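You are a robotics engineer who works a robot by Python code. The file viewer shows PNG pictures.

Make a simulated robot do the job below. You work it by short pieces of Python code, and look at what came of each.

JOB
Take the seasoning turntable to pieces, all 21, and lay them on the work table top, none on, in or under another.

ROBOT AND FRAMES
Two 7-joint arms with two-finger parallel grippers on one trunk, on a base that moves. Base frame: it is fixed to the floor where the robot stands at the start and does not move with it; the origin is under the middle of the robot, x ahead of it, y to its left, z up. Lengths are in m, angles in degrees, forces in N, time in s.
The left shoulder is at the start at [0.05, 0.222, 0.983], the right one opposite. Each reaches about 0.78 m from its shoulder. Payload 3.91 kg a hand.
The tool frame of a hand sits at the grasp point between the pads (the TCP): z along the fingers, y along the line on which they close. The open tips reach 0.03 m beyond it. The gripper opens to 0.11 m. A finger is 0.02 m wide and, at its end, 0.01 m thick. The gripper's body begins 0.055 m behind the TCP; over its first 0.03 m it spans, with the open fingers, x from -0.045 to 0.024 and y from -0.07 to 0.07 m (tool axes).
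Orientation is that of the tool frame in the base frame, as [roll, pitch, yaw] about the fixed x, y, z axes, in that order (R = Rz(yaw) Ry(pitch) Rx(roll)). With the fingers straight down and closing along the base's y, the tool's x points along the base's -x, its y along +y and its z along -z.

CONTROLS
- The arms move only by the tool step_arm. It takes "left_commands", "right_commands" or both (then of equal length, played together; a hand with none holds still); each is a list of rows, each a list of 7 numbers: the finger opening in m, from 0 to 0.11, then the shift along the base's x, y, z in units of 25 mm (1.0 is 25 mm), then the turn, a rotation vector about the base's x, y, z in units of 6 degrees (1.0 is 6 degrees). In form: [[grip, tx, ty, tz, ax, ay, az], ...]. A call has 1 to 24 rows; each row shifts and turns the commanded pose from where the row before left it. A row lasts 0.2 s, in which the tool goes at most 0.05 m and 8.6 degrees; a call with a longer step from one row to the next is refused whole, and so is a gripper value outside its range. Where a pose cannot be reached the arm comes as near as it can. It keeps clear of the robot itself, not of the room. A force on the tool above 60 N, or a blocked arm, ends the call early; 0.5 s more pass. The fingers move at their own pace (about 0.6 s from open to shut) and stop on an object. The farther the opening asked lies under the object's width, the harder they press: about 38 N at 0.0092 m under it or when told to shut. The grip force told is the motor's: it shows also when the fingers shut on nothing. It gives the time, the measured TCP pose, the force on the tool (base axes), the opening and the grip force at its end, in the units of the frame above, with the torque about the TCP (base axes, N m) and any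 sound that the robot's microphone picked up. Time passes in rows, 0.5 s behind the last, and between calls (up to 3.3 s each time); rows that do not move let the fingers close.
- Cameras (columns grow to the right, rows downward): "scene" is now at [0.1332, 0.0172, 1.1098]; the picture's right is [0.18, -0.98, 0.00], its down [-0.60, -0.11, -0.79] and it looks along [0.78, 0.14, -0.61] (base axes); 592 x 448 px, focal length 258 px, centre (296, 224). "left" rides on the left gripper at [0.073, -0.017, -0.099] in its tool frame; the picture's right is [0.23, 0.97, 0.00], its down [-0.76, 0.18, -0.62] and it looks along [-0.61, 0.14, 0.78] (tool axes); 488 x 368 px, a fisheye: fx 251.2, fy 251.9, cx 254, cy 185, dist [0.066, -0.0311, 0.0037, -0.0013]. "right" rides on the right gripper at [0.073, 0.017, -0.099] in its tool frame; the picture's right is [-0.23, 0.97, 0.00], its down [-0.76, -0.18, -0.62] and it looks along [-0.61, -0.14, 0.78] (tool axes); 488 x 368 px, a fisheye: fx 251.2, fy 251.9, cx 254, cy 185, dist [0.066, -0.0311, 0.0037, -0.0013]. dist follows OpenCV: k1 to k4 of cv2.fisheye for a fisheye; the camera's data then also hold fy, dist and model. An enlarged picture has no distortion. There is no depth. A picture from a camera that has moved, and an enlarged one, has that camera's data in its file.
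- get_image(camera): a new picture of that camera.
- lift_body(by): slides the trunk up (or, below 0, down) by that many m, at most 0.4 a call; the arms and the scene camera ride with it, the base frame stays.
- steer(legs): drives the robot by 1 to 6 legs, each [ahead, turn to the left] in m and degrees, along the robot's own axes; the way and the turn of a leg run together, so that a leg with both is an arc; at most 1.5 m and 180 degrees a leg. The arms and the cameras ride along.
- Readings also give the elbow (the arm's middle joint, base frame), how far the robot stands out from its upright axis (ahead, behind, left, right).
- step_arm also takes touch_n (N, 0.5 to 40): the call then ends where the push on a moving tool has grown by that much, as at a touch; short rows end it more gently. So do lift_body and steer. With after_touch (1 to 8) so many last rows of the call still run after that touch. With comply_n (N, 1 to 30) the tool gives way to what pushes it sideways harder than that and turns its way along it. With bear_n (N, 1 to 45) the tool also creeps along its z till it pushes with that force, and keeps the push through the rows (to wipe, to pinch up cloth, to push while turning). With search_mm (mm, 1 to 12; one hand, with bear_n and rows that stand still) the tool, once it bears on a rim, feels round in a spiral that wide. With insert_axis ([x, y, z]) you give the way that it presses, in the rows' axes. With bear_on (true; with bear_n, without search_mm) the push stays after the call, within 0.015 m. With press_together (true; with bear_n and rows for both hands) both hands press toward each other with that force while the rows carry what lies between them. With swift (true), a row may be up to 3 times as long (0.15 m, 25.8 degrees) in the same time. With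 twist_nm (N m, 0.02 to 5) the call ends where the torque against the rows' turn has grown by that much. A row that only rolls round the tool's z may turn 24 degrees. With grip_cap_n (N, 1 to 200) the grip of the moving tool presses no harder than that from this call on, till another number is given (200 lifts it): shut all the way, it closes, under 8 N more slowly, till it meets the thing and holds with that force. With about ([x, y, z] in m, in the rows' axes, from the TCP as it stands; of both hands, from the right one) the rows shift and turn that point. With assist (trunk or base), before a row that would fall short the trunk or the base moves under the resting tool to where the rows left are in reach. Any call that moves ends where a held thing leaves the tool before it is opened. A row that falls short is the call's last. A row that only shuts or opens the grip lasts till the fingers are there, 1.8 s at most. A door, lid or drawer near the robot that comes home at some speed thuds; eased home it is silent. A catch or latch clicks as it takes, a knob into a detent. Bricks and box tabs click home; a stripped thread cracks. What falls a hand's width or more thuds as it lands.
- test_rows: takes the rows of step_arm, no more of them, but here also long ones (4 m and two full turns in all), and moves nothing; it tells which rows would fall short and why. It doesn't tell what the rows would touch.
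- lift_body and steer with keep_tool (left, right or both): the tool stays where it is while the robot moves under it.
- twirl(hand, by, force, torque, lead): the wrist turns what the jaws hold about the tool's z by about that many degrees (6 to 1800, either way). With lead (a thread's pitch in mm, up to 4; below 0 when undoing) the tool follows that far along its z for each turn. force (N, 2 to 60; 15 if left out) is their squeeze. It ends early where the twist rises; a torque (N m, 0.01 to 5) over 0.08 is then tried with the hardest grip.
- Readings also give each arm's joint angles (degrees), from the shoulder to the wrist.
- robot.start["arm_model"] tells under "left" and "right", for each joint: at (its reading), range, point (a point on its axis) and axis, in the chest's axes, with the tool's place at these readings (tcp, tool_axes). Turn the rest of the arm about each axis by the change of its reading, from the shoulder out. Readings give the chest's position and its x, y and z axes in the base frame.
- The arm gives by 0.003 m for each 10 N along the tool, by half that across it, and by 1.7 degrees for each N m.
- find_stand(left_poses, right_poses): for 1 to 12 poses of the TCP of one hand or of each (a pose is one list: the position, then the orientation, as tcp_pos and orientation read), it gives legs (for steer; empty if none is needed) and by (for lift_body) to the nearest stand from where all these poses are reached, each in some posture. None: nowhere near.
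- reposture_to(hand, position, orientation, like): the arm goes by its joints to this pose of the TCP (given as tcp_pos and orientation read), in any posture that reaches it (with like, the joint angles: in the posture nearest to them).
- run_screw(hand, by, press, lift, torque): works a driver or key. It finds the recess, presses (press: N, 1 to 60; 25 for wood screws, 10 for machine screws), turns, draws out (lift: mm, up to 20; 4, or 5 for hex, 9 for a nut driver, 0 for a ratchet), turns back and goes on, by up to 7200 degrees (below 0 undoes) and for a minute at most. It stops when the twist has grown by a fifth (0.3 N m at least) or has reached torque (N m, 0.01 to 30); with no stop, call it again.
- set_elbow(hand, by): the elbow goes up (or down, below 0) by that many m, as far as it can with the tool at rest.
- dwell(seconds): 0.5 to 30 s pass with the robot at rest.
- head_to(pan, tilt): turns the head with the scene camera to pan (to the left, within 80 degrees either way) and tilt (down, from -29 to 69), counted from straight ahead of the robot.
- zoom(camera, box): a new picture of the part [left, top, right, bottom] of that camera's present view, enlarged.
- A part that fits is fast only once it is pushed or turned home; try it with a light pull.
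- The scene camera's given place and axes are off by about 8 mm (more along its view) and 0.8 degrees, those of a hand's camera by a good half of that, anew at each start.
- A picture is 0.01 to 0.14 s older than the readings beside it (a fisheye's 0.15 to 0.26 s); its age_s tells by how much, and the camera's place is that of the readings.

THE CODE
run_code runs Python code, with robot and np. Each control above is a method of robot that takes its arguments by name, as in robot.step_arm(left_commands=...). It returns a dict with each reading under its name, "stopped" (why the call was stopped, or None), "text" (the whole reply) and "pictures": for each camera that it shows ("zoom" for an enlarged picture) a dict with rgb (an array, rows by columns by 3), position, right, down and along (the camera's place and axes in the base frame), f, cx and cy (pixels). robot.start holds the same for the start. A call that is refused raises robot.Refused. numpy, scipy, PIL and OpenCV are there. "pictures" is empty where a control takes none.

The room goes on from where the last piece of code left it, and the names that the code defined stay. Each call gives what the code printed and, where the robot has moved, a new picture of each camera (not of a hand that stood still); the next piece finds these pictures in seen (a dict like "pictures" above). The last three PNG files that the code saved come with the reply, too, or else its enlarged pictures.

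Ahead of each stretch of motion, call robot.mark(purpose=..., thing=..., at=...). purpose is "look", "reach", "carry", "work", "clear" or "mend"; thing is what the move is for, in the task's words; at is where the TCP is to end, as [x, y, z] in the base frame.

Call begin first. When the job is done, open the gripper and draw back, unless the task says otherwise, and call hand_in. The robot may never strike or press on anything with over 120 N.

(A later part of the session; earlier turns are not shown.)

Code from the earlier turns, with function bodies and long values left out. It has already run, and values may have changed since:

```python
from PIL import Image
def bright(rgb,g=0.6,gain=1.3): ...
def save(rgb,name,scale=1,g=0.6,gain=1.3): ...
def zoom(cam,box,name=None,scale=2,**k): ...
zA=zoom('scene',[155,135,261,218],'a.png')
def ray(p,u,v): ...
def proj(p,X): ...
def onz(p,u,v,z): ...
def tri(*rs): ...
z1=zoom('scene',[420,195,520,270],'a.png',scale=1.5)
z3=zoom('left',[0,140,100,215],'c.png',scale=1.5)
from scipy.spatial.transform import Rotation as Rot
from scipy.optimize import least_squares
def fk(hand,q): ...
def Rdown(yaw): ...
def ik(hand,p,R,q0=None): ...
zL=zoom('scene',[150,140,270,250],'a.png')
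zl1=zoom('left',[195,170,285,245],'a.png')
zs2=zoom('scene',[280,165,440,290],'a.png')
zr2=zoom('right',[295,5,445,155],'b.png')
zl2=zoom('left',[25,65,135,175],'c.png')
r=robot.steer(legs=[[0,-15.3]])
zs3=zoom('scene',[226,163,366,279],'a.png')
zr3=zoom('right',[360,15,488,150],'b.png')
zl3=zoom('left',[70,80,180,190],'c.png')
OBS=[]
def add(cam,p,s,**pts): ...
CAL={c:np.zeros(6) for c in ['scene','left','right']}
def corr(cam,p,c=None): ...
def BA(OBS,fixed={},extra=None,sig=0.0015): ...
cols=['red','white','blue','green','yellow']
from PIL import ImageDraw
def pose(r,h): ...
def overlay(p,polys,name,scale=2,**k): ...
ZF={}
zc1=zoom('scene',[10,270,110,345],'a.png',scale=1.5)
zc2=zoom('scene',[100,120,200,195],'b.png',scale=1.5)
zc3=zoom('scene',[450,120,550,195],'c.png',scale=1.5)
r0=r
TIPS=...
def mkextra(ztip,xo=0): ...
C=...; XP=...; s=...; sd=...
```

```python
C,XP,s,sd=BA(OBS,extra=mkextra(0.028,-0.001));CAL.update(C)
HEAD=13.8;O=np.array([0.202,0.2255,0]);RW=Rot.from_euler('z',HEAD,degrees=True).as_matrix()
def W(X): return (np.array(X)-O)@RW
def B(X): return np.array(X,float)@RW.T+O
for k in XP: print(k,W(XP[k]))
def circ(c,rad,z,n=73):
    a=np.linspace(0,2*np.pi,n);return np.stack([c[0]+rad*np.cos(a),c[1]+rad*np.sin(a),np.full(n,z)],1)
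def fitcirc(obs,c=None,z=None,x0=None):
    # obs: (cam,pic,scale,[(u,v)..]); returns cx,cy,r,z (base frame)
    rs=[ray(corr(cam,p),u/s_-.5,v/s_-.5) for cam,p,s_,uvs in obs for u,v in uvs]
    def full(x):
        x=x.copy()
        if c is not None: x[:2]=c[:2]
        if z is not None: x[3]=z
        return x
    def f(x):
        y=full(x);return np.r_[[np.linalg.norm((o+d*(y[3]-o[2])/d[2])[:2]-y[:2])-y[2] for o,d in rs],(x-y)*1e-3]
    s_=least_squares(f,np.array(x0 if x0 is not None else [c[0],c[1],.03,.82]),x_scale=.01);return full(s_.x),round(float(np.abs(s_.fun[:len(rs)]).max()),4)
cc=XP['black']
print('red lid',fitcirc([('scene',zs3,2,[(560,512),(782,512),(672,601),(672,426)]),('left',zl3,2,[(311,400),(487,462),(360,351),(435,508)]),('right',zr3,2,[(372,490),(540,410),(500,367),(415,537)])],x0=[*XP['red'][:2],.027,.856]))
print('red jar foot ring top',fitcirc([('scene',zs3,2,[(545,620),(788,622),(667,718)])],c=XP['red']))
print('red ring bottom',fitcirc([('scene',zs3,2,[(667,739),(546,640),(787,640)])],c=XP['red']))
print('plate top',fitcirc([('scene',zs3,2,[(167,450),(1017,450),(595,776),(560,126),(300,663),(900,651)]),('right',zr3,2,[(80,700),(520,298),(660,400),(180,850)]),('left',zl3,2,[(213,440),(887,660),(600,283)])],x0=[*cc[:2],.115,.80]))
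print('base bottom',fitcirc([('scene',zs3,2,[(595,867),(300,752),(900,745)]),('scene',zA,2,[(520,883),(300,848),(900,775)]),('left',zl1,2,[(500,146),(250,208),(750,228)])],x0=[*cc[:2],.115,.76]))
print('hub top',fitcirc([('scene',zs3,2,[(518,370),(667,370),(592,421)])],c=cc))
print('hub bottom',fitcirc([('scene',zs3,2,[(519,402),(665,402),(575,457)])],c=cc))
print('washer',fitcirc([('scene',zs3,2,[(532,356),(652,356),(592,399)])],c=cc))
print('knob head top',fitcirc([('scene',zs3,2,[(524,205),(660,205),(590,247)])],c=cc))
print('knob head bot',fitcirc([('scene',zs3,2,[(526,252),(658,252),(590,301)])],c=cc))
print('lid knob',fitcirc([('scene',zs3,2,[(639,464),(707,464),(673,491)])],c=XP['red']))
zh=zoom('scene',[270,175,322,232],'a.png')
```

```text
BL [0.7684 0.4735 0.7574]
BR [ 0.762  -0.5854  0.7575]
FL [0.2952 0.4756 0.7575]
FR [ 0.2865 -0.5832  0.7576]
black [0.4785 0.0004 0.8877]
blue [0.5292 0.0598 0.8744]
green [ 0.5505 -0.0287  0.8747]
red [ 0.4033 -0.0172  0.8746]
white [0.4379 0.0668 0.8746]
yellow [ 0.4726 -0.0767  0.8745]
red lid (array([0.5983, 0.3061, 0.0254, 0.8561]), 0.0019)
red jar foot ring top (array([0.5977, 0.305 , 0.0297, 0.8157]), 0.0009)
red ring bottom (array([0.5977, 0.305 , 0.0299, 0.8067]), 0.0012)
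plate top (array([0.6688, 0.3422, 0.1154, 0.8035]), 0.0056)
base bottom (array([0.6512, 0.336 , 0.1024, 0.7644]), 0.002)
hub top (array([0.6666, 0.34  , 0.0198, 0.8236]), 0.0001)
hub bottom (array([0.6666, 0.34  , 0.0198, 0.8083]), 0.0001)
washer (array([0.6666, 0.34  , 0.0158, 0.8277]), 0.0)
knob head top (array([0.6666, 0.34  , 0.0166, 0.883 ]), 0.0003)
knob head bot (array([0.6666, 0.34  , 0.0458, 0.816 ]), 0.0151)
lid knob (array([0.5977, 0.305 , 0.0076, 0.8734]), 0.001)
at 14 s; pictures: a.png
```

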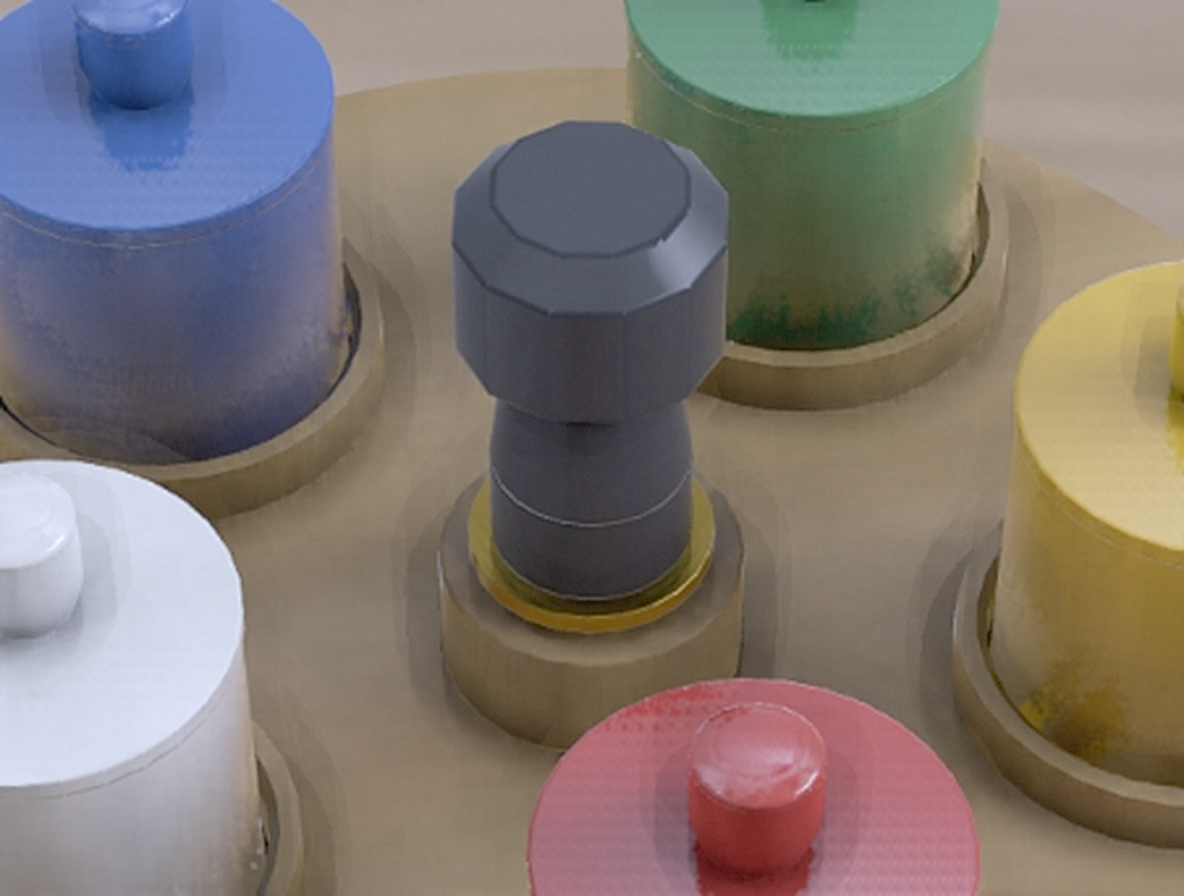

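```python
ZT=0.7575; TIP=0.029
ST={'r':r}; GR={'left':0.11,'right':0.11}
def Rw(yaw,tilt=None):
    R=Rdown(yaw)
    if tilt is not None: R=Rot.from_rotvec(np.radians(tilt)).as_matrix()@R
    return R
def cur(h):
    T,R=pose(ST['r'],h);return W(T),RW.T@R
def smooth_path(pts,rad=0.04):
    pts=[np.array(p,float) for p in pts];out=[pts[0]]
    for i in range(1,len(pts)-1):
        a,b,c=pts[i-1],pts[i],pts[i+1];l1=np.linalg.norm(b-a);l2=np.linalg.norm(c-b)
        if l1<1e-6 or l2<1e-6: continue
        ra=rad[i-1] if hasattr(rad,'__len__') else rad
        d1=min(ra,l1*(0.5 if i>1 else 1));d2=min(ra,l2*(0.5 if i<len(pts)-2 else 1))
        p0=b+(a-b)/l1*d1;p2=b+(c-b)/l2*d2
        for t in np.linspace(0,1,15): out.append((1-t)**2*p0+2*t*(1-t)*b+t*t*p2)
    out.append(pts[-1]);out=np.array(out)
    s=np.r_[0,np.cumsum(np.linalg.norm(np.diff(out,axis=0),axis=1))]
    return out,s
def plan(h,pts,R1=None,grip=None,rad=0.04,vmax=0.042,v0=0.014,v1=0.006,acc=0.013,turn=(0.1,0.85),gat=0.0,start=None,g0=None,wmax=8.0):
    P0,R0=cur(h) if start is None else start
    R1=R0 if R1 is None else R1
    path,s=smooth_path([P0]+list(pts),rad);Ltot=s[-1]
    rv=Rot.from_matrix(R1@R0.T).as_rotvec();ang=np.degrees(np.linalg.norm(rv))
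    ss=np.linspace(0,Ltot,400)
    v=np.minimum(vmax,np.minimum(np.sqrt((v0*.6)**2+2*acc*ss),np.sqrt((v1*.5)**2+2*acc*0.6*(Ltot-ss))))
    fr=np.clip((ss/max(Ltot,1e-9)-turn[0])/(turn[1]-turn[0]),0,1)
    dfr=np.gradient(fr,ss) if Ltot>0 else 0*ss
    v=np.minimum(v,wmax/np.maximum(ang*dfr,1e-6))
    tt_=np.r_[0,np.cumsum(np.diff(ss)/np.minimum(v[1:],v[:-1]))];N=max(1,int(np.ceil(tt_[-1])))
    sk=np.interp(np.linspace(0,tt_[-1],N+1),tt_,ss)
    Pk=np.stack([np.interp(sk,s,path[:,i]) for i in range(3)],1);fk_=np.interp(sk,ss,fr)
    g0=GR[h] if g0 is None else g0;grip=g0 if grip is None else grip
    rows=[]
    for k in range(N):
        g=grip if sk[k]>=gat*Ltot else g0
        rows.append([float(g)]+list(RW@(Pk[k+1]-Pk[k])/0.025)+list(RW@np.degrees(rv)*(fk_[k+1]-fk_[k])/6))
    return [[float(x) for x in r_] for r_ in rows]
def show(r,h):
    P,R=cur(h);yaw=np.degrees(np.arctan2(-R[0,1],R[1,1]))
    extra=[l for l in r['text'].split('\n') if not any(l.startswith(k) for k in ('t:','left_','right_','trunk','robot x','stands','chest','head','stops so'))]
    print(h,'t',r['t'],'W',P,'yaw %.1f'%yaw,'z-axis',np.round(R[:,2],3),'w',r[h+'_gripper_width'],'gf',r[h+'_grasp_force'],'F',np.round(RW.T@r[h+'_contact_force'],1),'M',r[h+'_ft_torque'],extra)
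def run(h,rows,**k):
    for i in range(0,len(rows),24):
        r=robot.step_arm(**{h+'_commands':rows[i:i+24]},**k);ST['r']=r;GR[h]=rows[i:i+24][-1][0]
        if r['stopped']: break
    show(r,h);return r
def still(g,n=1): return [[float(g),0,0,0,0,0,0] for _ in range(n)]
def mark(p,thing,at): robot.mark(purpose=p,thing=thing,at=[round(float(x),4) for x in B(at)])
def test(h,rows): print(robot.test_rows(**{h+'_commands':rows[:24]})['text'])
JW={k:W(XP[k])[:2] for k in cols};CW=W(XP['black'])[:2]
ZL=0.856+0.003+TIP
y=JW['yellow']
rows=plan('right',[[*y,0.99],[*y,ZL+0.035]],Rw(-30),grip=0.04,rad=0.06)
print(len(rows));test('right',rows)
mark('reach','yellow lid',[*y,ZL])
r=run('right',rows)
def czoom(cam,Xw,half,name=None,polys=(),scale=2,**k):
    p0=robot.get_image(camera=cam)['pictures'][cam];u,v=proj(corr(cam,p0),B(Xw))[0];H,Wd=p0['rgb'].shape[:2]
    hy=half*(0.757 if cam=='scene' else 1)
    p=corr(cam,zoom(cam,[int(max(0,u-half)),int(max(0,v-hy)),int(min(Wd,u+half)),int(min(H,v+hy))]))
    if name: overlay(p,[B(np.atleast_2d(q)) for q in polys],name,scale,**k)
    return p
p=czoom('right',[*y,0.86],70,'a.png',[circ(y,.0254,.856),circ(y,.0076,.8734),circ(CW,.0166,.883)])
```

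```text
12
every row is in reach
right t 16.9 W [ 0.474  -0.077   0.9231] yaw -30.1 z-axis [-0.001 -0.002 -1.   ] w 0.0401 gf 0.2 F [-0.8 -0.1 -0.3] M [-0.02, 0.0, 0.01] ["right joints allow a turn about the tool's z of: [270.0, -80.0]"]
at 17 s; pictures: scene, right, a.png
```

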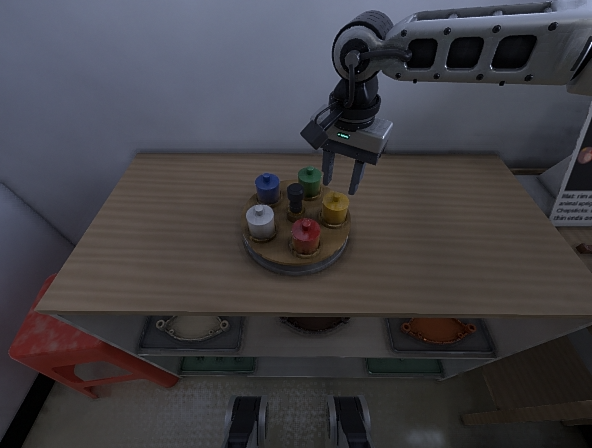

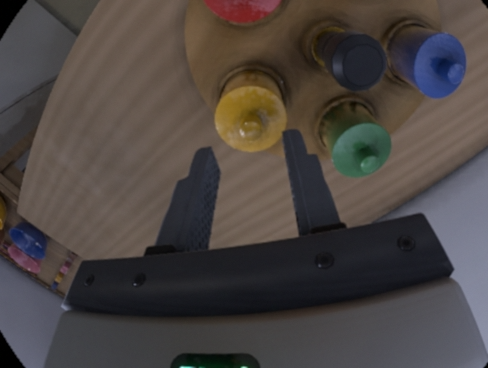

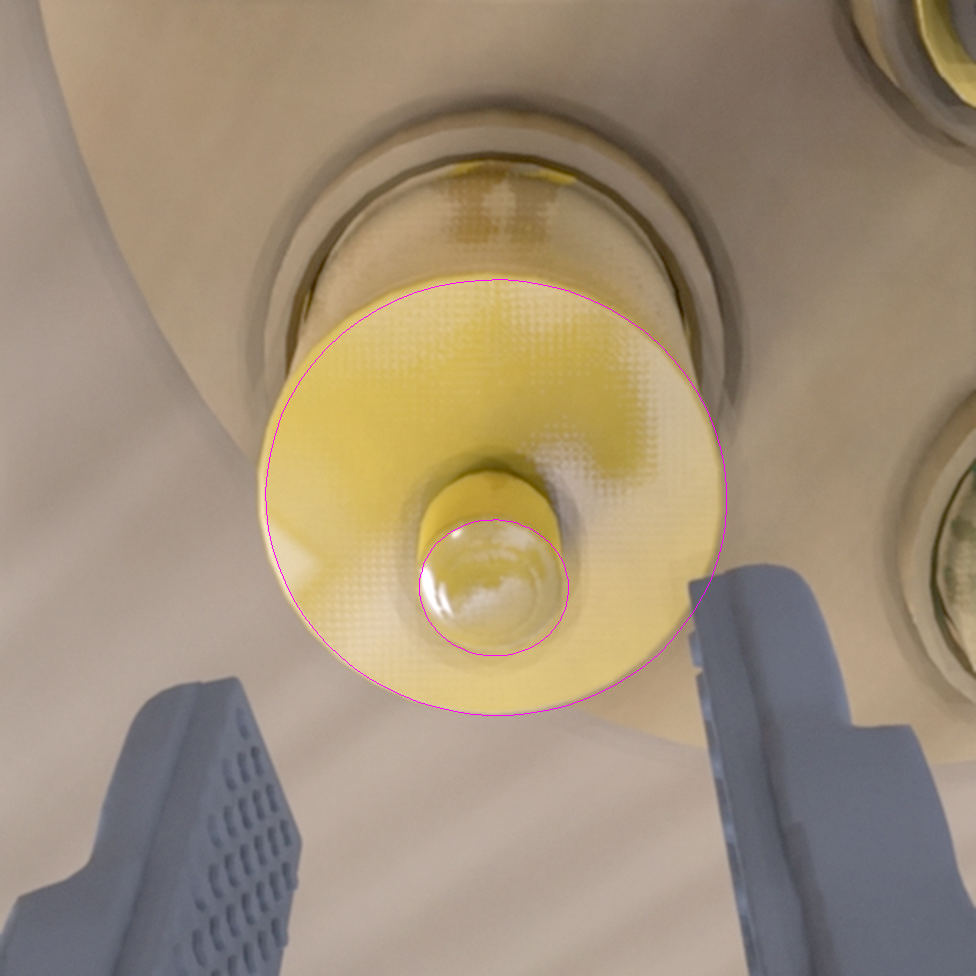

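```python
r=run('right',plan('right',[[*y,ZL]])+still(0.04,1)+still(0,1),grip_cap_n=20)
mark('carry','yellow lid',[0.46,-0.27,0.80])
r=run('right',plan('right',[[*y,ZL+0.03]],v0=0.006,acc=0.005))
p=czoom('scene',[*y,0.85],45,'a.png')
```

```text
right t 19.8 W [ 0.4719 -0.0763  0.8914] yaw -30.1 z-axis [ 0.005  0.001 -1.   ] w 0.0135 gf 18.5 F [0.3 0.9 7.8] M [0.0, -0.05, -0.01] ["right joints allow a turn about the tool's z of: [260.0, -80.0]"]
right t 21.0 W [ 0.4727 -0.0773  0.9146] yaw -30.2 z-axis [-0.002  0.001 -1.   ] w 0.0135 gf 17.2 F [ 0.5 -0.1 -0.1] M [-0.03, 0.04, -0.01] ["right joints allow a turn about the tool's z of: [270.0, -80.0]"]
at 21 s; pictures: scene, right, a.png
```

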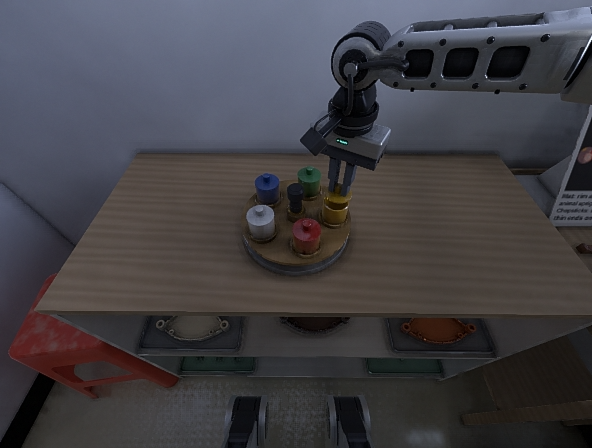

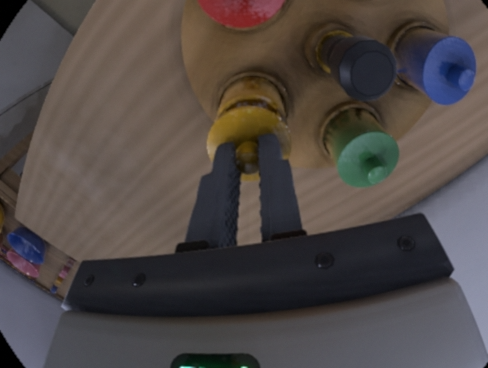

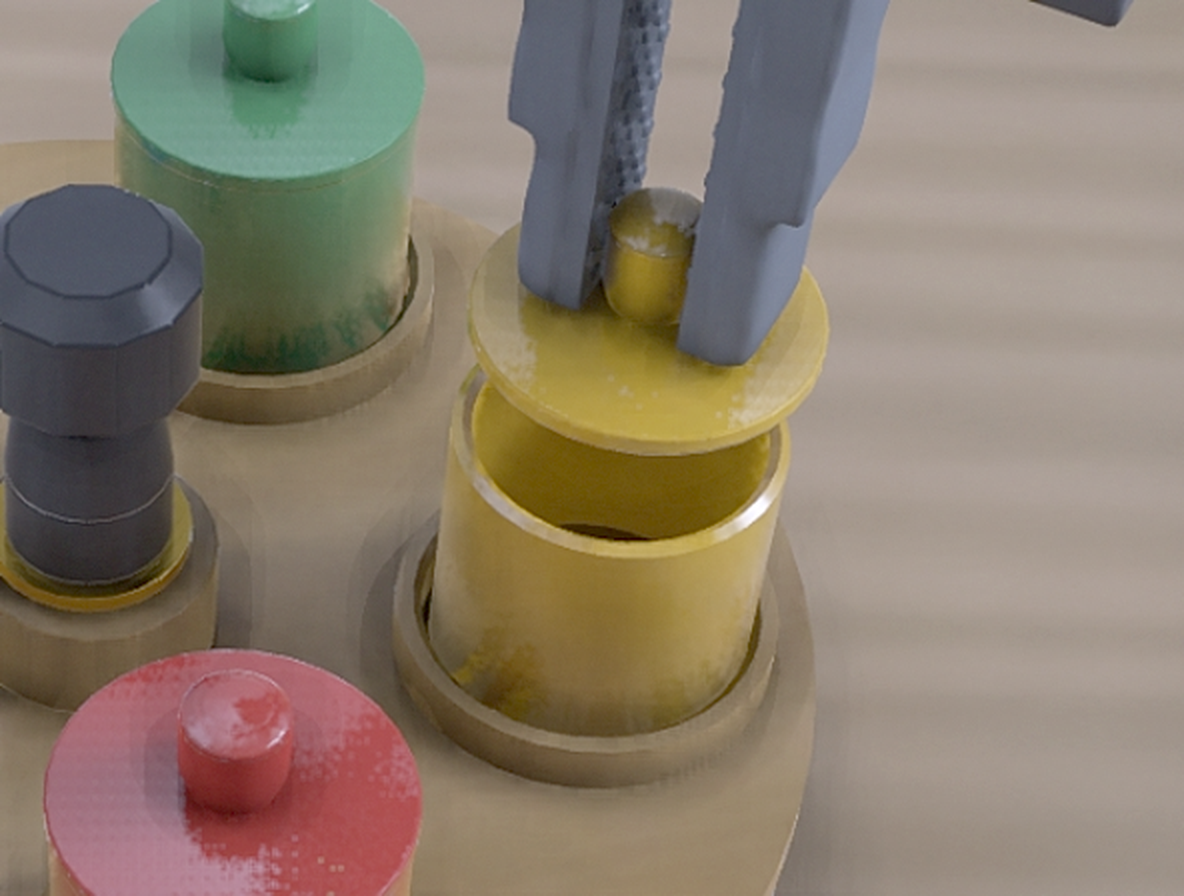

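```python
CMD={}
def meas(h):
    T,R=pose(ST['r'],h);return W(T),RW.T@R
def cur(h): return CMD[h] if h in CMD else meas(h)
def show(r,h):
    P,R=meas(h);yaw=np.degrees(np.arctan2(-R[0,1],R[1,1]))
    extra=[l for l in r['text'].split('\n') if not any(l.startswith(k) for k in ('t:','left_','right_','trunk','robot x','stands','chest','head','stops so','right joints','left joints'))]
    print(h,'t',r['t'],'W',P,'err',np.round((P-cur(h)[0])*1000,1),'yaw %.1f'%yaw,'zax',np.round(R[:2,2],3),'w',r[h+'_gripper_width'],'gf',r[h+'_grasp_force'],'F',np.round(RW.T@r[h+'_contact_force'],1),'M',r[h+'_ft_torque'],extra)
def advance(h,rows):
    P,R=cur(h)
    for q in rows:
        P=P+RW.T@np.array(q[1:4])*0.025;R=Rot.from_rotvec(RW.T@np.radians(np.array(q[4:7])*6)).as_matrix()@R
    return P,R
def run(h,rows,**k):
    for i in range(0,len(rows),24):
        ch=rows[i:i+24];tgt=advance(h,ch)
        r=robot.step_arm(**{h+'_commands':ch},**k);ST['r']=r;GR[h]=ch[-1][0]
        CMD[h]=meas(h) if r['stopped'] else tgt
        if r['stopped']: break
    show(r,h);return r
def down(h,d,step=0.002): 
    return [[GR[h],0,0,-step/0.025,0,0,0] for _ in range(int(round(d/step)))]
DL={'yellow':(0.475,-0.27),'green':(0.55,-0.27),'red':(0.40,-0.27)}
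DJ={'yellow':(0.475,-0.19),'green':(0.55,-0.19),'red':(0.40,-0.19)}
d=DL['yellow']
r=run('right',plan('right',[[*d,0.915],[*d,0.811]],Rw(-30),rad=0.09))
r=run('right',down('right',0.024),touch_n=2.5)
p=czoom('scene',[*d,0.77],40,'a.png')
```

```text
right t 23.4 W [ 0.4733 -0.2703  0.8101] err [-1.7 -0.3 -0.9] yaw -29.6 zax [-0.002 -0.003] w 0.0135 gf 18.5 F [ 0.6 -0.  -0.7] M [0.01, 0.0, 0.01] []
right t 25.3 W [ 0.4741 -0.271   0.8021] err [0. 0. 0.] yaw -29.6 zax [-0.002 -0.003] w 0.0135 gf 18.7 F [-0.7  0.2  0. ] M [0.01, 0.02, 0.0] ["stopped in row 7 (right hand): the force on the tool changed by as much as was asked; the commanded pose now lies on the row's line, as far along as the tool got"]
at 25 s; pictures: scene, right, a.png
```

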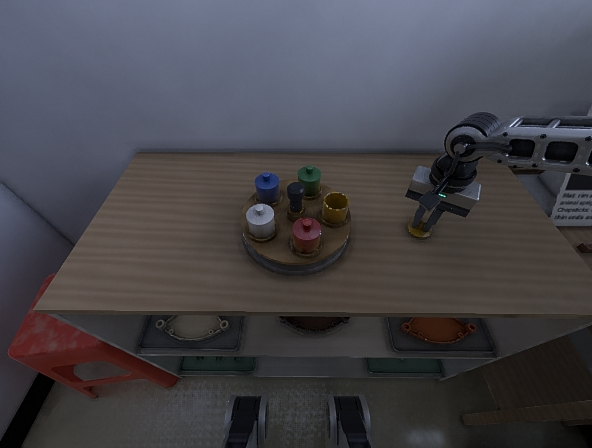

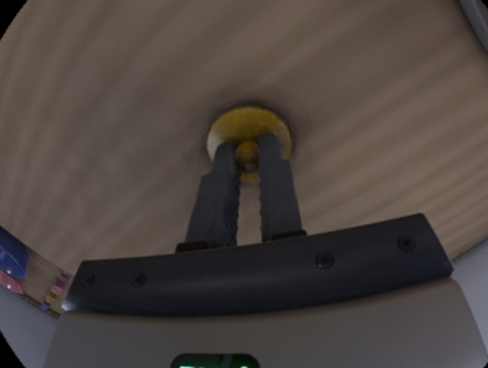

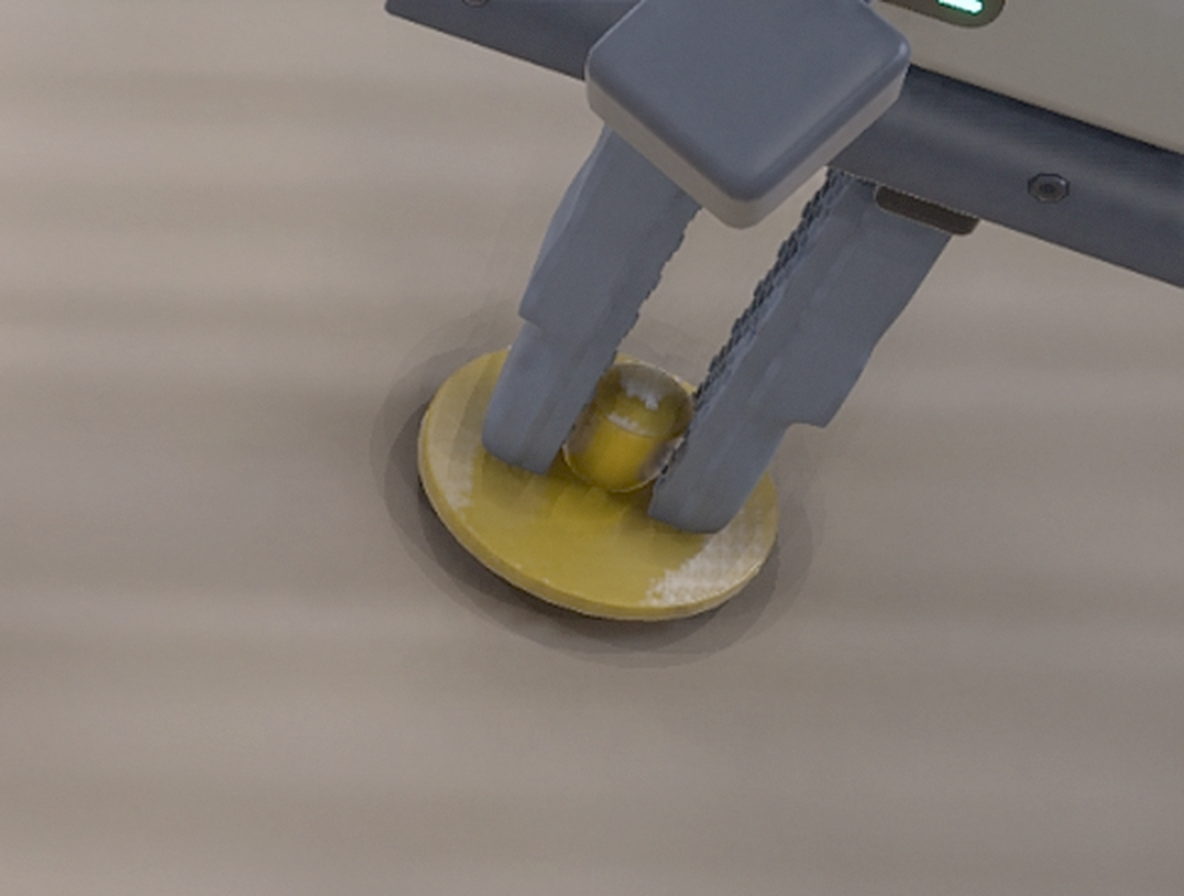

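```python
def touchdown(h,d=0.016,n=2.5,step=0.002):
    P,R=cur(h);r=run(h,down(h,d,step),touch_n=n)
    if r['stopped']: CMD[h]=(np.r_[P[:2],meas(h)[0][2]],R)
    return r
def release_to(h,gopen,pts,R1=None,grip=None,**k):
    rows=still(gopen,1)+plan(h,pts,R1,grip=grip,g0=gopen,gat=k.pop('gat',0.12),**k)
    return rows
CMD['right']=(np.array([*d,0.802]),CMD['right'][1])
ZL=0.8945;ZJ=0.860
mark('clear','yellow lid',[*d,0.84]);
rows=release_to('right',0.03,[[*d,0.925],[*y,0.925],[*y,ZJ]],Rw(-30),grip=0.074,rad=[0.085,0.045])
mark('reach','yellow jar',[*y,ZJ])
r=run('right',rows)
p=czoom('right',[*y,0.84],75,'a.png',[circ(y,.025,.853)])
```

```text
right t 28.6 W [ 0.4723 -0.0771  0.8588] err [-0.2 -0.4 -1.2] yaw -30.2 zax [0.004 0.004] w 0.0741 gf 0.0 F [ 0.8 -0.4  0.4] M [0.0, -0.03, -0.01] []
at 29 s; pictures: scene, right, a.png
```

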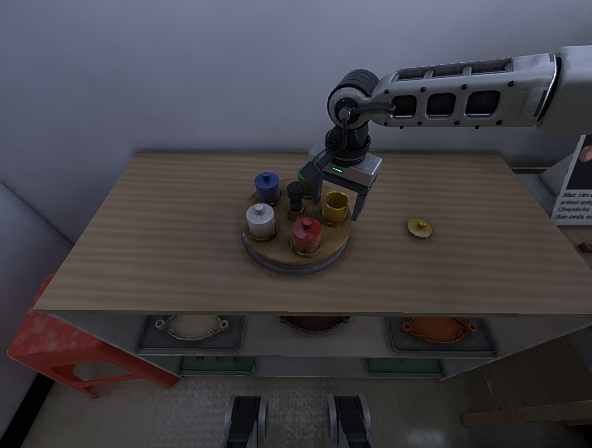

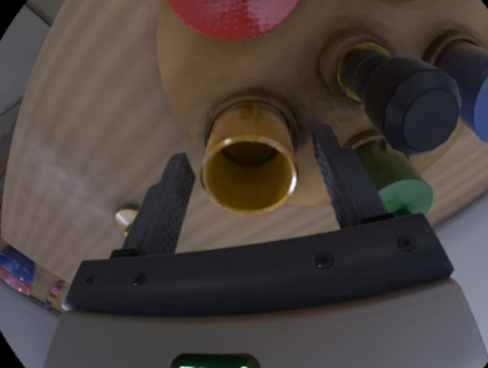

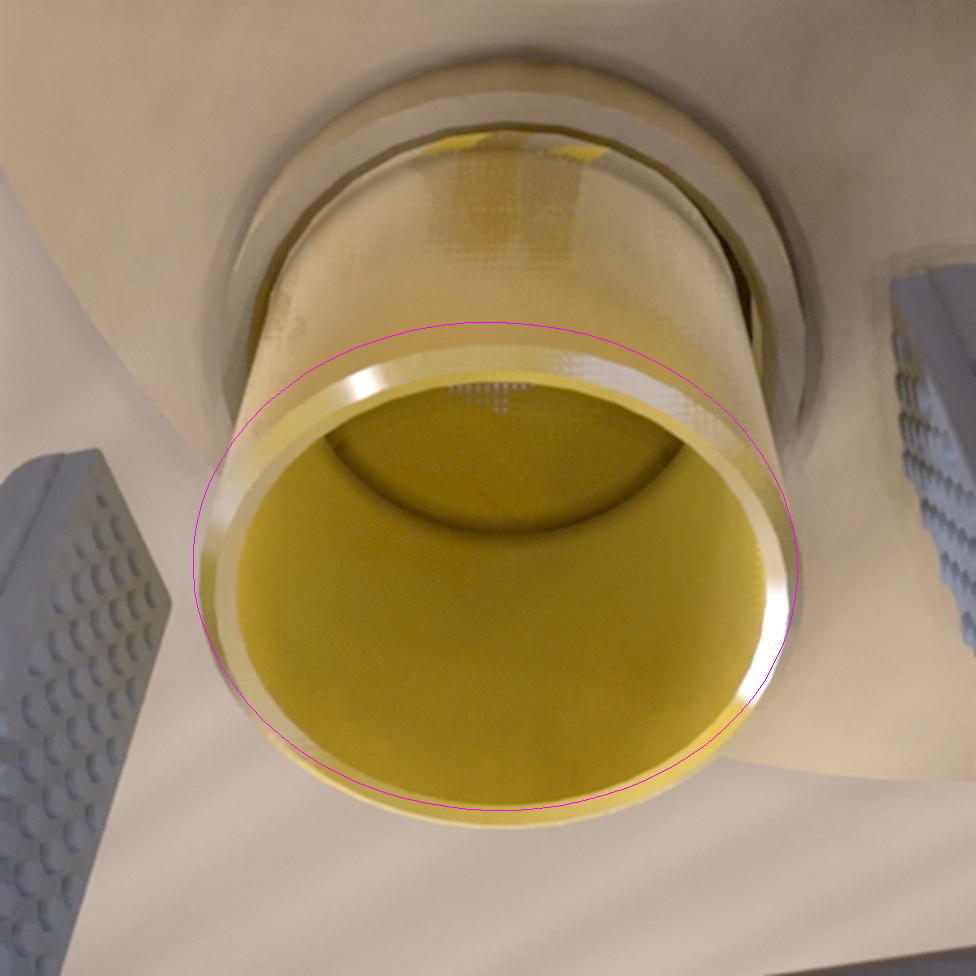

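```python
d=DJ['yellow']
rows=still(0,1)+plan('right',[[*y,ZJ+0.04],[*d,ZJ+0.04],[*d,ZJ-0.05+0.007]],g0=0,rad=[0.024,0.06],v0=0.008)
mark('carry','yellow jar',[*d,ZJ-0.05])
r=run('right',rows)
r=touchdown('right')
p=czoom('scene',[*d,0.79],45,'a.png')
```

```text
right t 32.1 W [ 0.4752 -0.1903  0.8153] err [ 0.2 -0.3 -1.7] yaw -30.2 zax [0.004 0.006] w 0.0482 gf 18.1 F [ 0.   0.2 -0.3] M [-0.01, 0.0, 0.01] []
right t 33.4 W [ 0.4748 -0.1904  0.8113] err [0. 0. 0.] yaw -30.2 zax [0.004 0.006] w 0.0482 gf 18.7 F [-1.6 -0.6  0. ] M [-0.04, 0.02, 0.0] ["stopped in row 4 (right hand): the force on the tool changed by as much as was asked; the commanded pose now lies on the row's line, as far along as the tool got"]
at 33 s; pictures: scene, right, a.png
```

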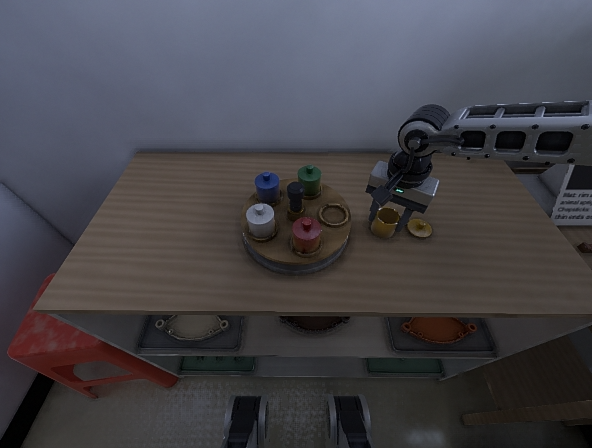

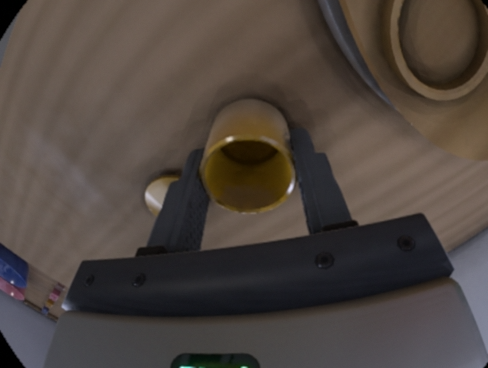

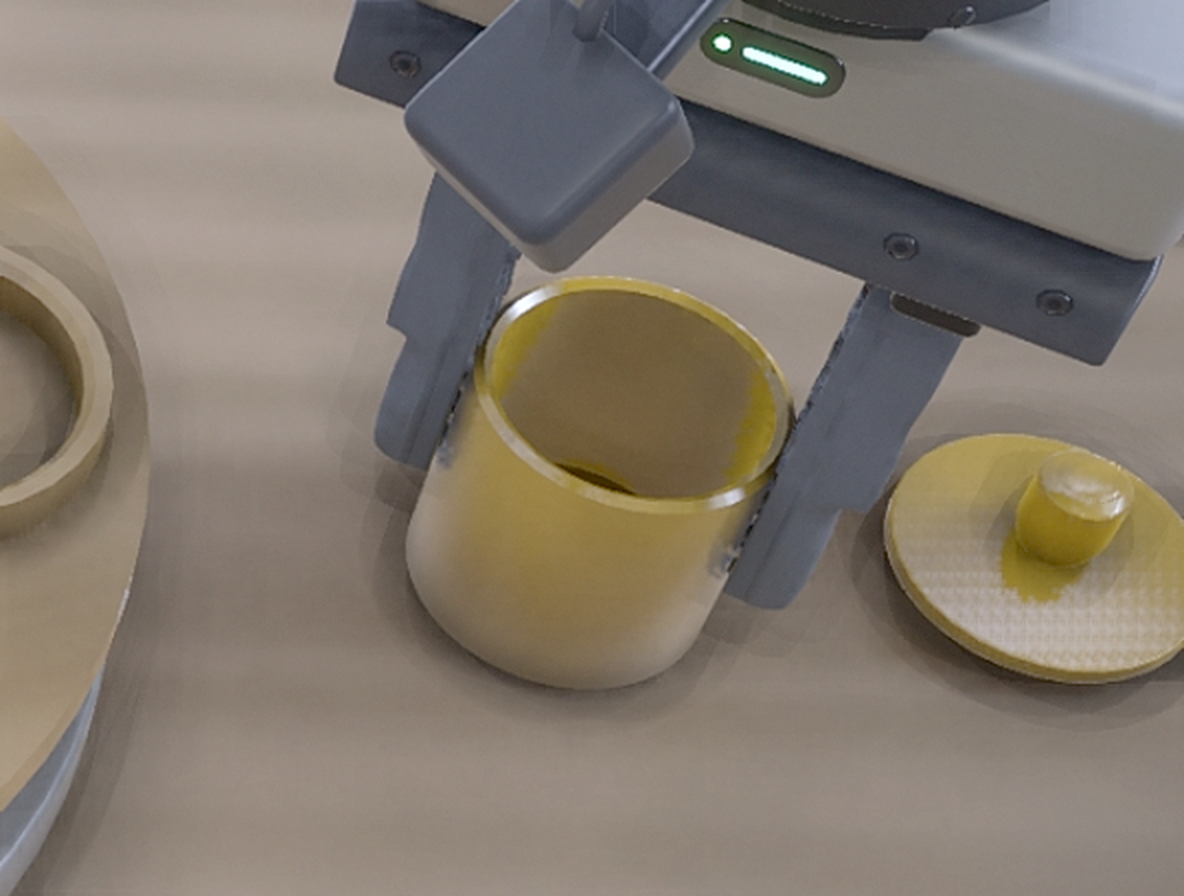

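```python
def lids_overlay(ks,name='a.png'):
    return czoom('scene',[*CW,0.84],65,name,[circ(JW[k],.0254,.857) for k in ks]+[circ(CW,.0166,.883)])
p=lids_overlay(['red','white','blue','green'])
```

```text
at 33 s; pictures: a.png
```

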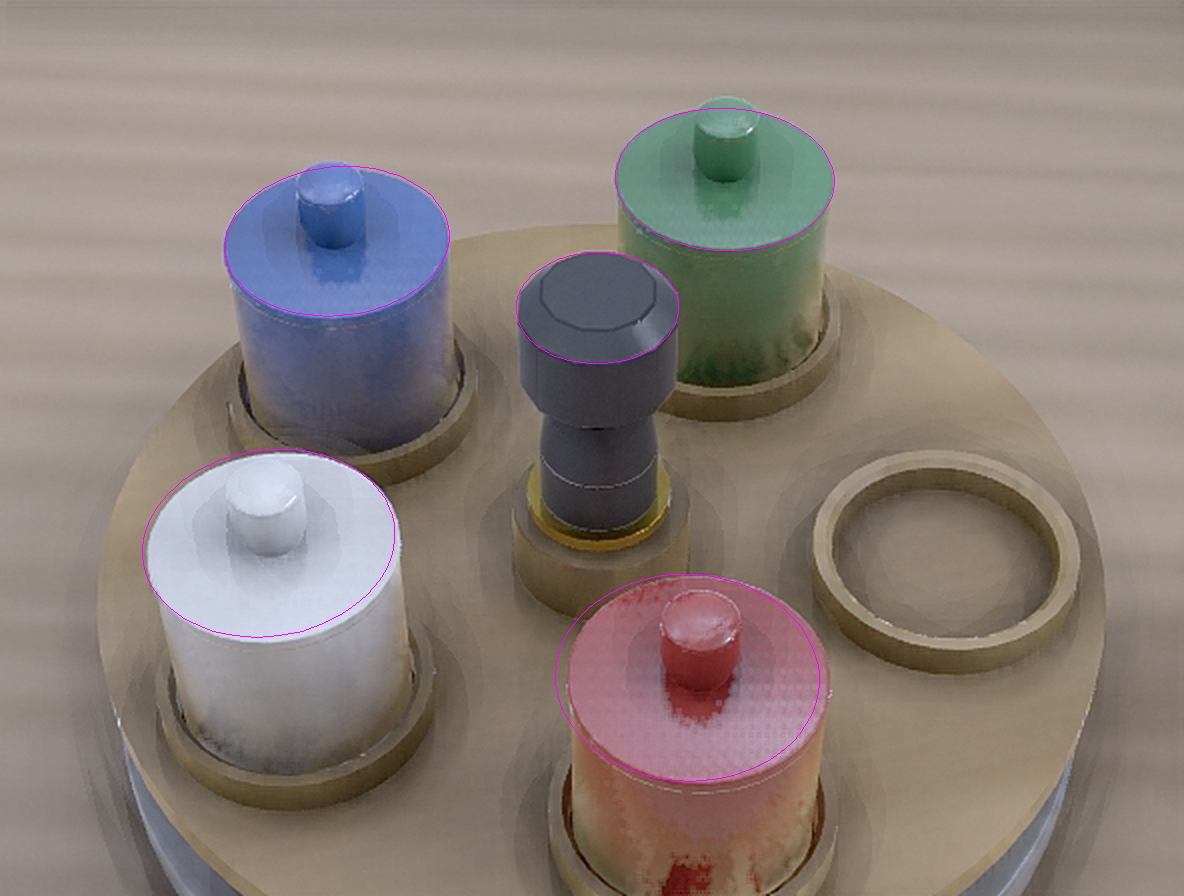

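```python
def go_lid(h,k,yaw,gopen,prev):
    P,_=cur(h);c=JW[k]
    mark('clear',prev,[*P[:2],P[2]+0.04])
    rows=release_to(h,gopen,[[*P[:2],0.945],[*c,0.945],[*c,ZL]],Rw(yaw),grip=0.04,rad=[0.07,0.035],gat=0.35)
    mark('reach',k+' lid',[*c,ZL]);return run(h,rows)
def carry_lid(h,k,yaw):
    c=JW[k];d=DL[k];mark('carry',k+' lid',[*d,ZL-0.09])
    r=run(h,still(0,1)+plan(h,[[*c,ZL+0.04],[*d,ZL+0.04],[*d,ZL-0.09+0.006]],Rw(yaw),g0=0,rad=[0.026,0.09],v0=0.008,turn=(0.15,0.85)),grip_cap_n=20)
    assert 0.011<r[h+'_gripper_width']<0.016 and not r['stopped']
    r=touchdown(h);assert r['stopped']
def go_jar(h,k,yaw):
    P,_=cur(h);c=JW[k]
    mark('clear',k+' lid',[*P[:2],P[2]+0.04])
    rows=release_to(h,0.03,[[*P[:2],0.925],[*c,0.925],[*c,ZJ]],Rw(yaw),grip=0.074,rad=[0.08,0.04])
    mark('reach',k+' jar',[*c,ZJ]);r=run(h,rows);assert abs(r[h+'_contact_force'][2])<3 and not r['stopped']
def carry_jar(h,k,yaw):
    c=JW[k];d=DJ[k];mark('carry',k+' jar',[*d,ZJ-0.048])
    r=run(h,still(0,1)+plan(h,[[*c,ZJ+0.04],[*d,ZJ+0.04],[*d,ZJ-0.048+0.006]],Rw(yaw),g0=0,rad=[0.024,0.05],v0=0.008,turn=(0.2,0.85)))
    assert 0.045<r[h+'_gripper_width']<0.052 and not r['stopped']
    r=touchdown(h);assert r['stopped']
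go_lid('right','green',-30,0.064,'yellow jar')
carry_lid('right','green',-30)
go_jar('right','green',-30)
carry_jar('right','green',-30)
JW['red']=JW['red']+[0,-0.0015]
p=lids_overlay(['red','white','blue'])
```

```text
right t 36.6 W [ 0.5491 -0.0293  0.8946] err [-1.4 -0.6  0.1] yaw -30.2 zax [ 0.005 -0.001] w 0.0402 gf 0.0 F [-0.1 -0.7 -0.6] M [0.0, -0.01, -0.03] []
right t 40.9 W [ 0.5491 -0.271   0.8106] err [-0.9 -1.   0.1] yaw -30.2 zax [ 0.005 -0.001] w 0.0137 gf 18.5 F [ 0.2 -1.1 -1.2] M [-0.01, 0.02, 0.03] []
right t 42.5 W [ 0.5496 -0.2707  0.8047] err [0. 0. 0.] yaw -30.3 zax [0.009 0.001] w 0.0137 gf 18.7 F [ 0.1 -0.8 -0.8] M [-0.01, 0.02, 0.0] ["stopped in row 5 (right hand): the force on the tool changed by as much as was asked; the commanded pose now lies on the row's line, as far along as the tool got"]
right t 45.9 W [ 0.5485 -0.0289  0.859 ] err [-1.9 -0.2 -1. ] yaw -30.2 zax [ 0.004 -0.   ] w 0.0746 gf 0.0 F [ 1.2  1.  -0.2] M [0.01, -0.01, -0.01] []
right t 49.5 W [ 0.5494 -0.1905  0.8172] err [-0.6 -0.5 -0.8] yaw -30.2 zax [ 0.004 -0.   ] w 0.0478 gf 18.6 F [ 0.5 -0.2  0.2] M [0.04, -0.03, -0.01] []
right t 51.1 W [ 0.55   -0.1903  0.811 ] err [0. 0. 0.] yaw -30.2 zax [ 0.004 -0.   ] w 0.0478 gf 18.9 F [-0.2 -0.1 -0.4] M [-0.03, 0.01, -0.01] ["stopped in row 6 (right hand): the force on the tool changed by as much as was asked; the commanded pose now lies on the row's line, as far along as the tool got"]
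at 51 s; pictures: scene, right, a.png
```

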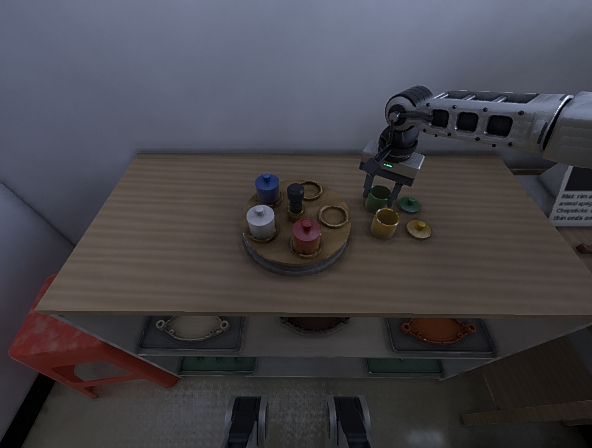

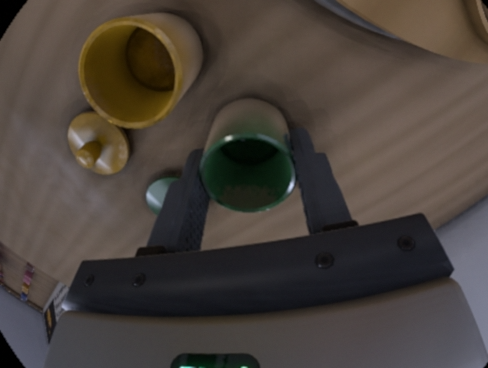

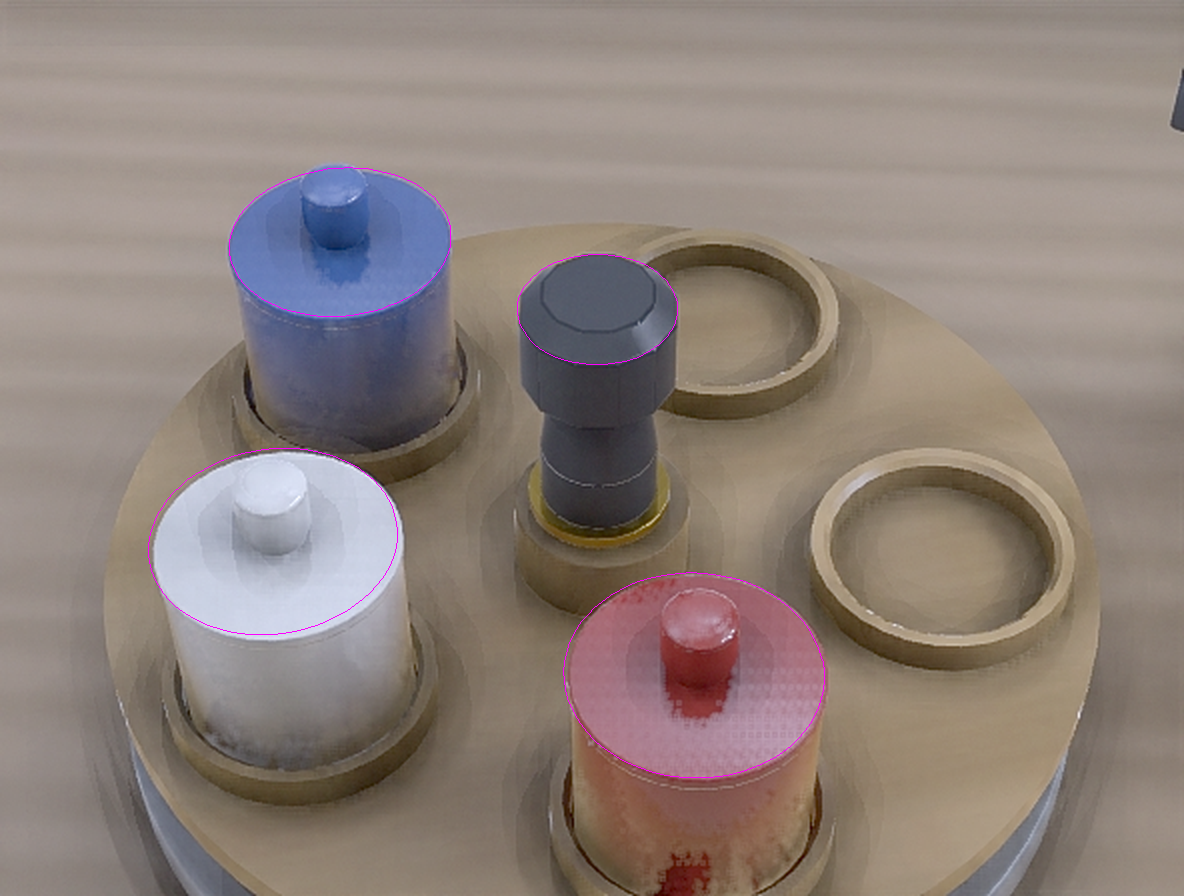

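```python
def go_jar(h,k,yaw,g=0.068):
    P,_=cur(h);c=JW[k]
    mark('clear',k+' lid',[*P[:2],P[2]+0.04])
    rows=release_to(h,0.03,[[*P[:2],0.93],[*c,0.93],[*c,ZJ]],Rw(yaw),grip=g,rad=[0.08,0.035])
    mark('reach',k+' jar',[*c,ZJ]);r=run(h,rows);assert abs(r[h+'_contact_force'][2])<3 and not r['stopped']
go_lid('right','red',-30,0.064,'green jar')
carry_lid('right','red',-30)
go_jar('right','red',-30)
carry_jar('right','red',-30)
p=lids_overlay(['white','blue'])
print(r['left_joint angles'])
for yaw in (50,65):
  for k in ['blue','white']:
    print(k,yaw,ik('left',np.array([*JW[k],0.95-1.1036]),Rdown(yaw),[85,25,-90,80,-90,85,-60]))
```

```text
right t 54.5 W [ 0.4024 -0.0189  0.8933] err [-0.9 -0.3 -1.2] yaw -30.1 zax [0.006 0.   ] w 0.0402 gf 0.1 F [ 0.9 -0.4 -0.9] M [0.01, -0.01, 0.01] []
right t 59.0 W [ 0.3987 -0.2699  0.8081] err [-1.3  0.1 -2.4] yaw -30.1 zax [0.006 0.   ] w 0.0136 gf 18.7 F [ 0.1 -0.6 -0.8] M [-0.04, 0.02, 0.0] []
right t 60.5 W [ 0.3998 -0.2709  0.8043] err [0. 0. 0.] yaw -30.1 zax [0.006 0.   ] w 0.0136 gf 19.0 F [-0.5 -0.8 -0.6] M [0.01, 0.02, 0.01] ["stopped in row 5 (right hand): the force on the tool changed by as much as was asked; the commanded pose now lies on the row's line, as far along as the tool got"]
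right t 64.2 W [ 0.4011 -0.0192  0.8601] err [-2.2 -0.6  0.1] yaw -30.1 zax [0.005 0.001] w 0.0675 gf 0.0 F [-0.2 -0.3  0.9] M [0.0, 0.02, -0.01] []
right t 67.7 W [ 0.3984 -0.1901  0.8164] err [-1.6 -0.1 -1.6] yaw -30.1 zax [0.005 0.001] w 0.0479 gf 18.4 F [-0.5  0.1 -0.3] M [-0.03, 0.01, 0.0] []
right t 69.2 W [ 0.3979 -0.1906  0.8124] err [0. 0. 0.] yaw -30.1 zax [0.005 0.001] w 0.0479 gf 18.2 F [-0.2 -0.8  0.1] M [-0.03, 0.02, 0.01] ["stopped in row 5 (right hand): the force on the tool changed by as much as was asked; the commanded pose now lies on the row's line, as far along as the tool got"]
[15.3, 130.1, 35.9, 112.3, -28.4, 111.3, -136.7]
blue 50 (array([ 93.3275,  14.8535, -88.2652,  68.3035, -87.9634,  93.5884, -76.4395]), np.float64(0.0001162507642878419))
white 50 (array([ 93.3799,  25.5424, -87.5059,  96.6366, -86.5066,  93.5652, -58.7327]), np.float64(5.0041619252460905e-05))
blue 65 (array([ 93.4009,  14.8506, -88.3912,  68.2954, -87.8584,  93.5152, -61.4454]), np.float64(8.343781934279066e-05))
white 65 (array([ 93.5997,  25.5467, -87.7839,  96.6306, -86.3317,  93.3608, -43.7477]), np.float64(8.026769093529105e-05))
at 69 s; pictures: scene, right, a.png
```

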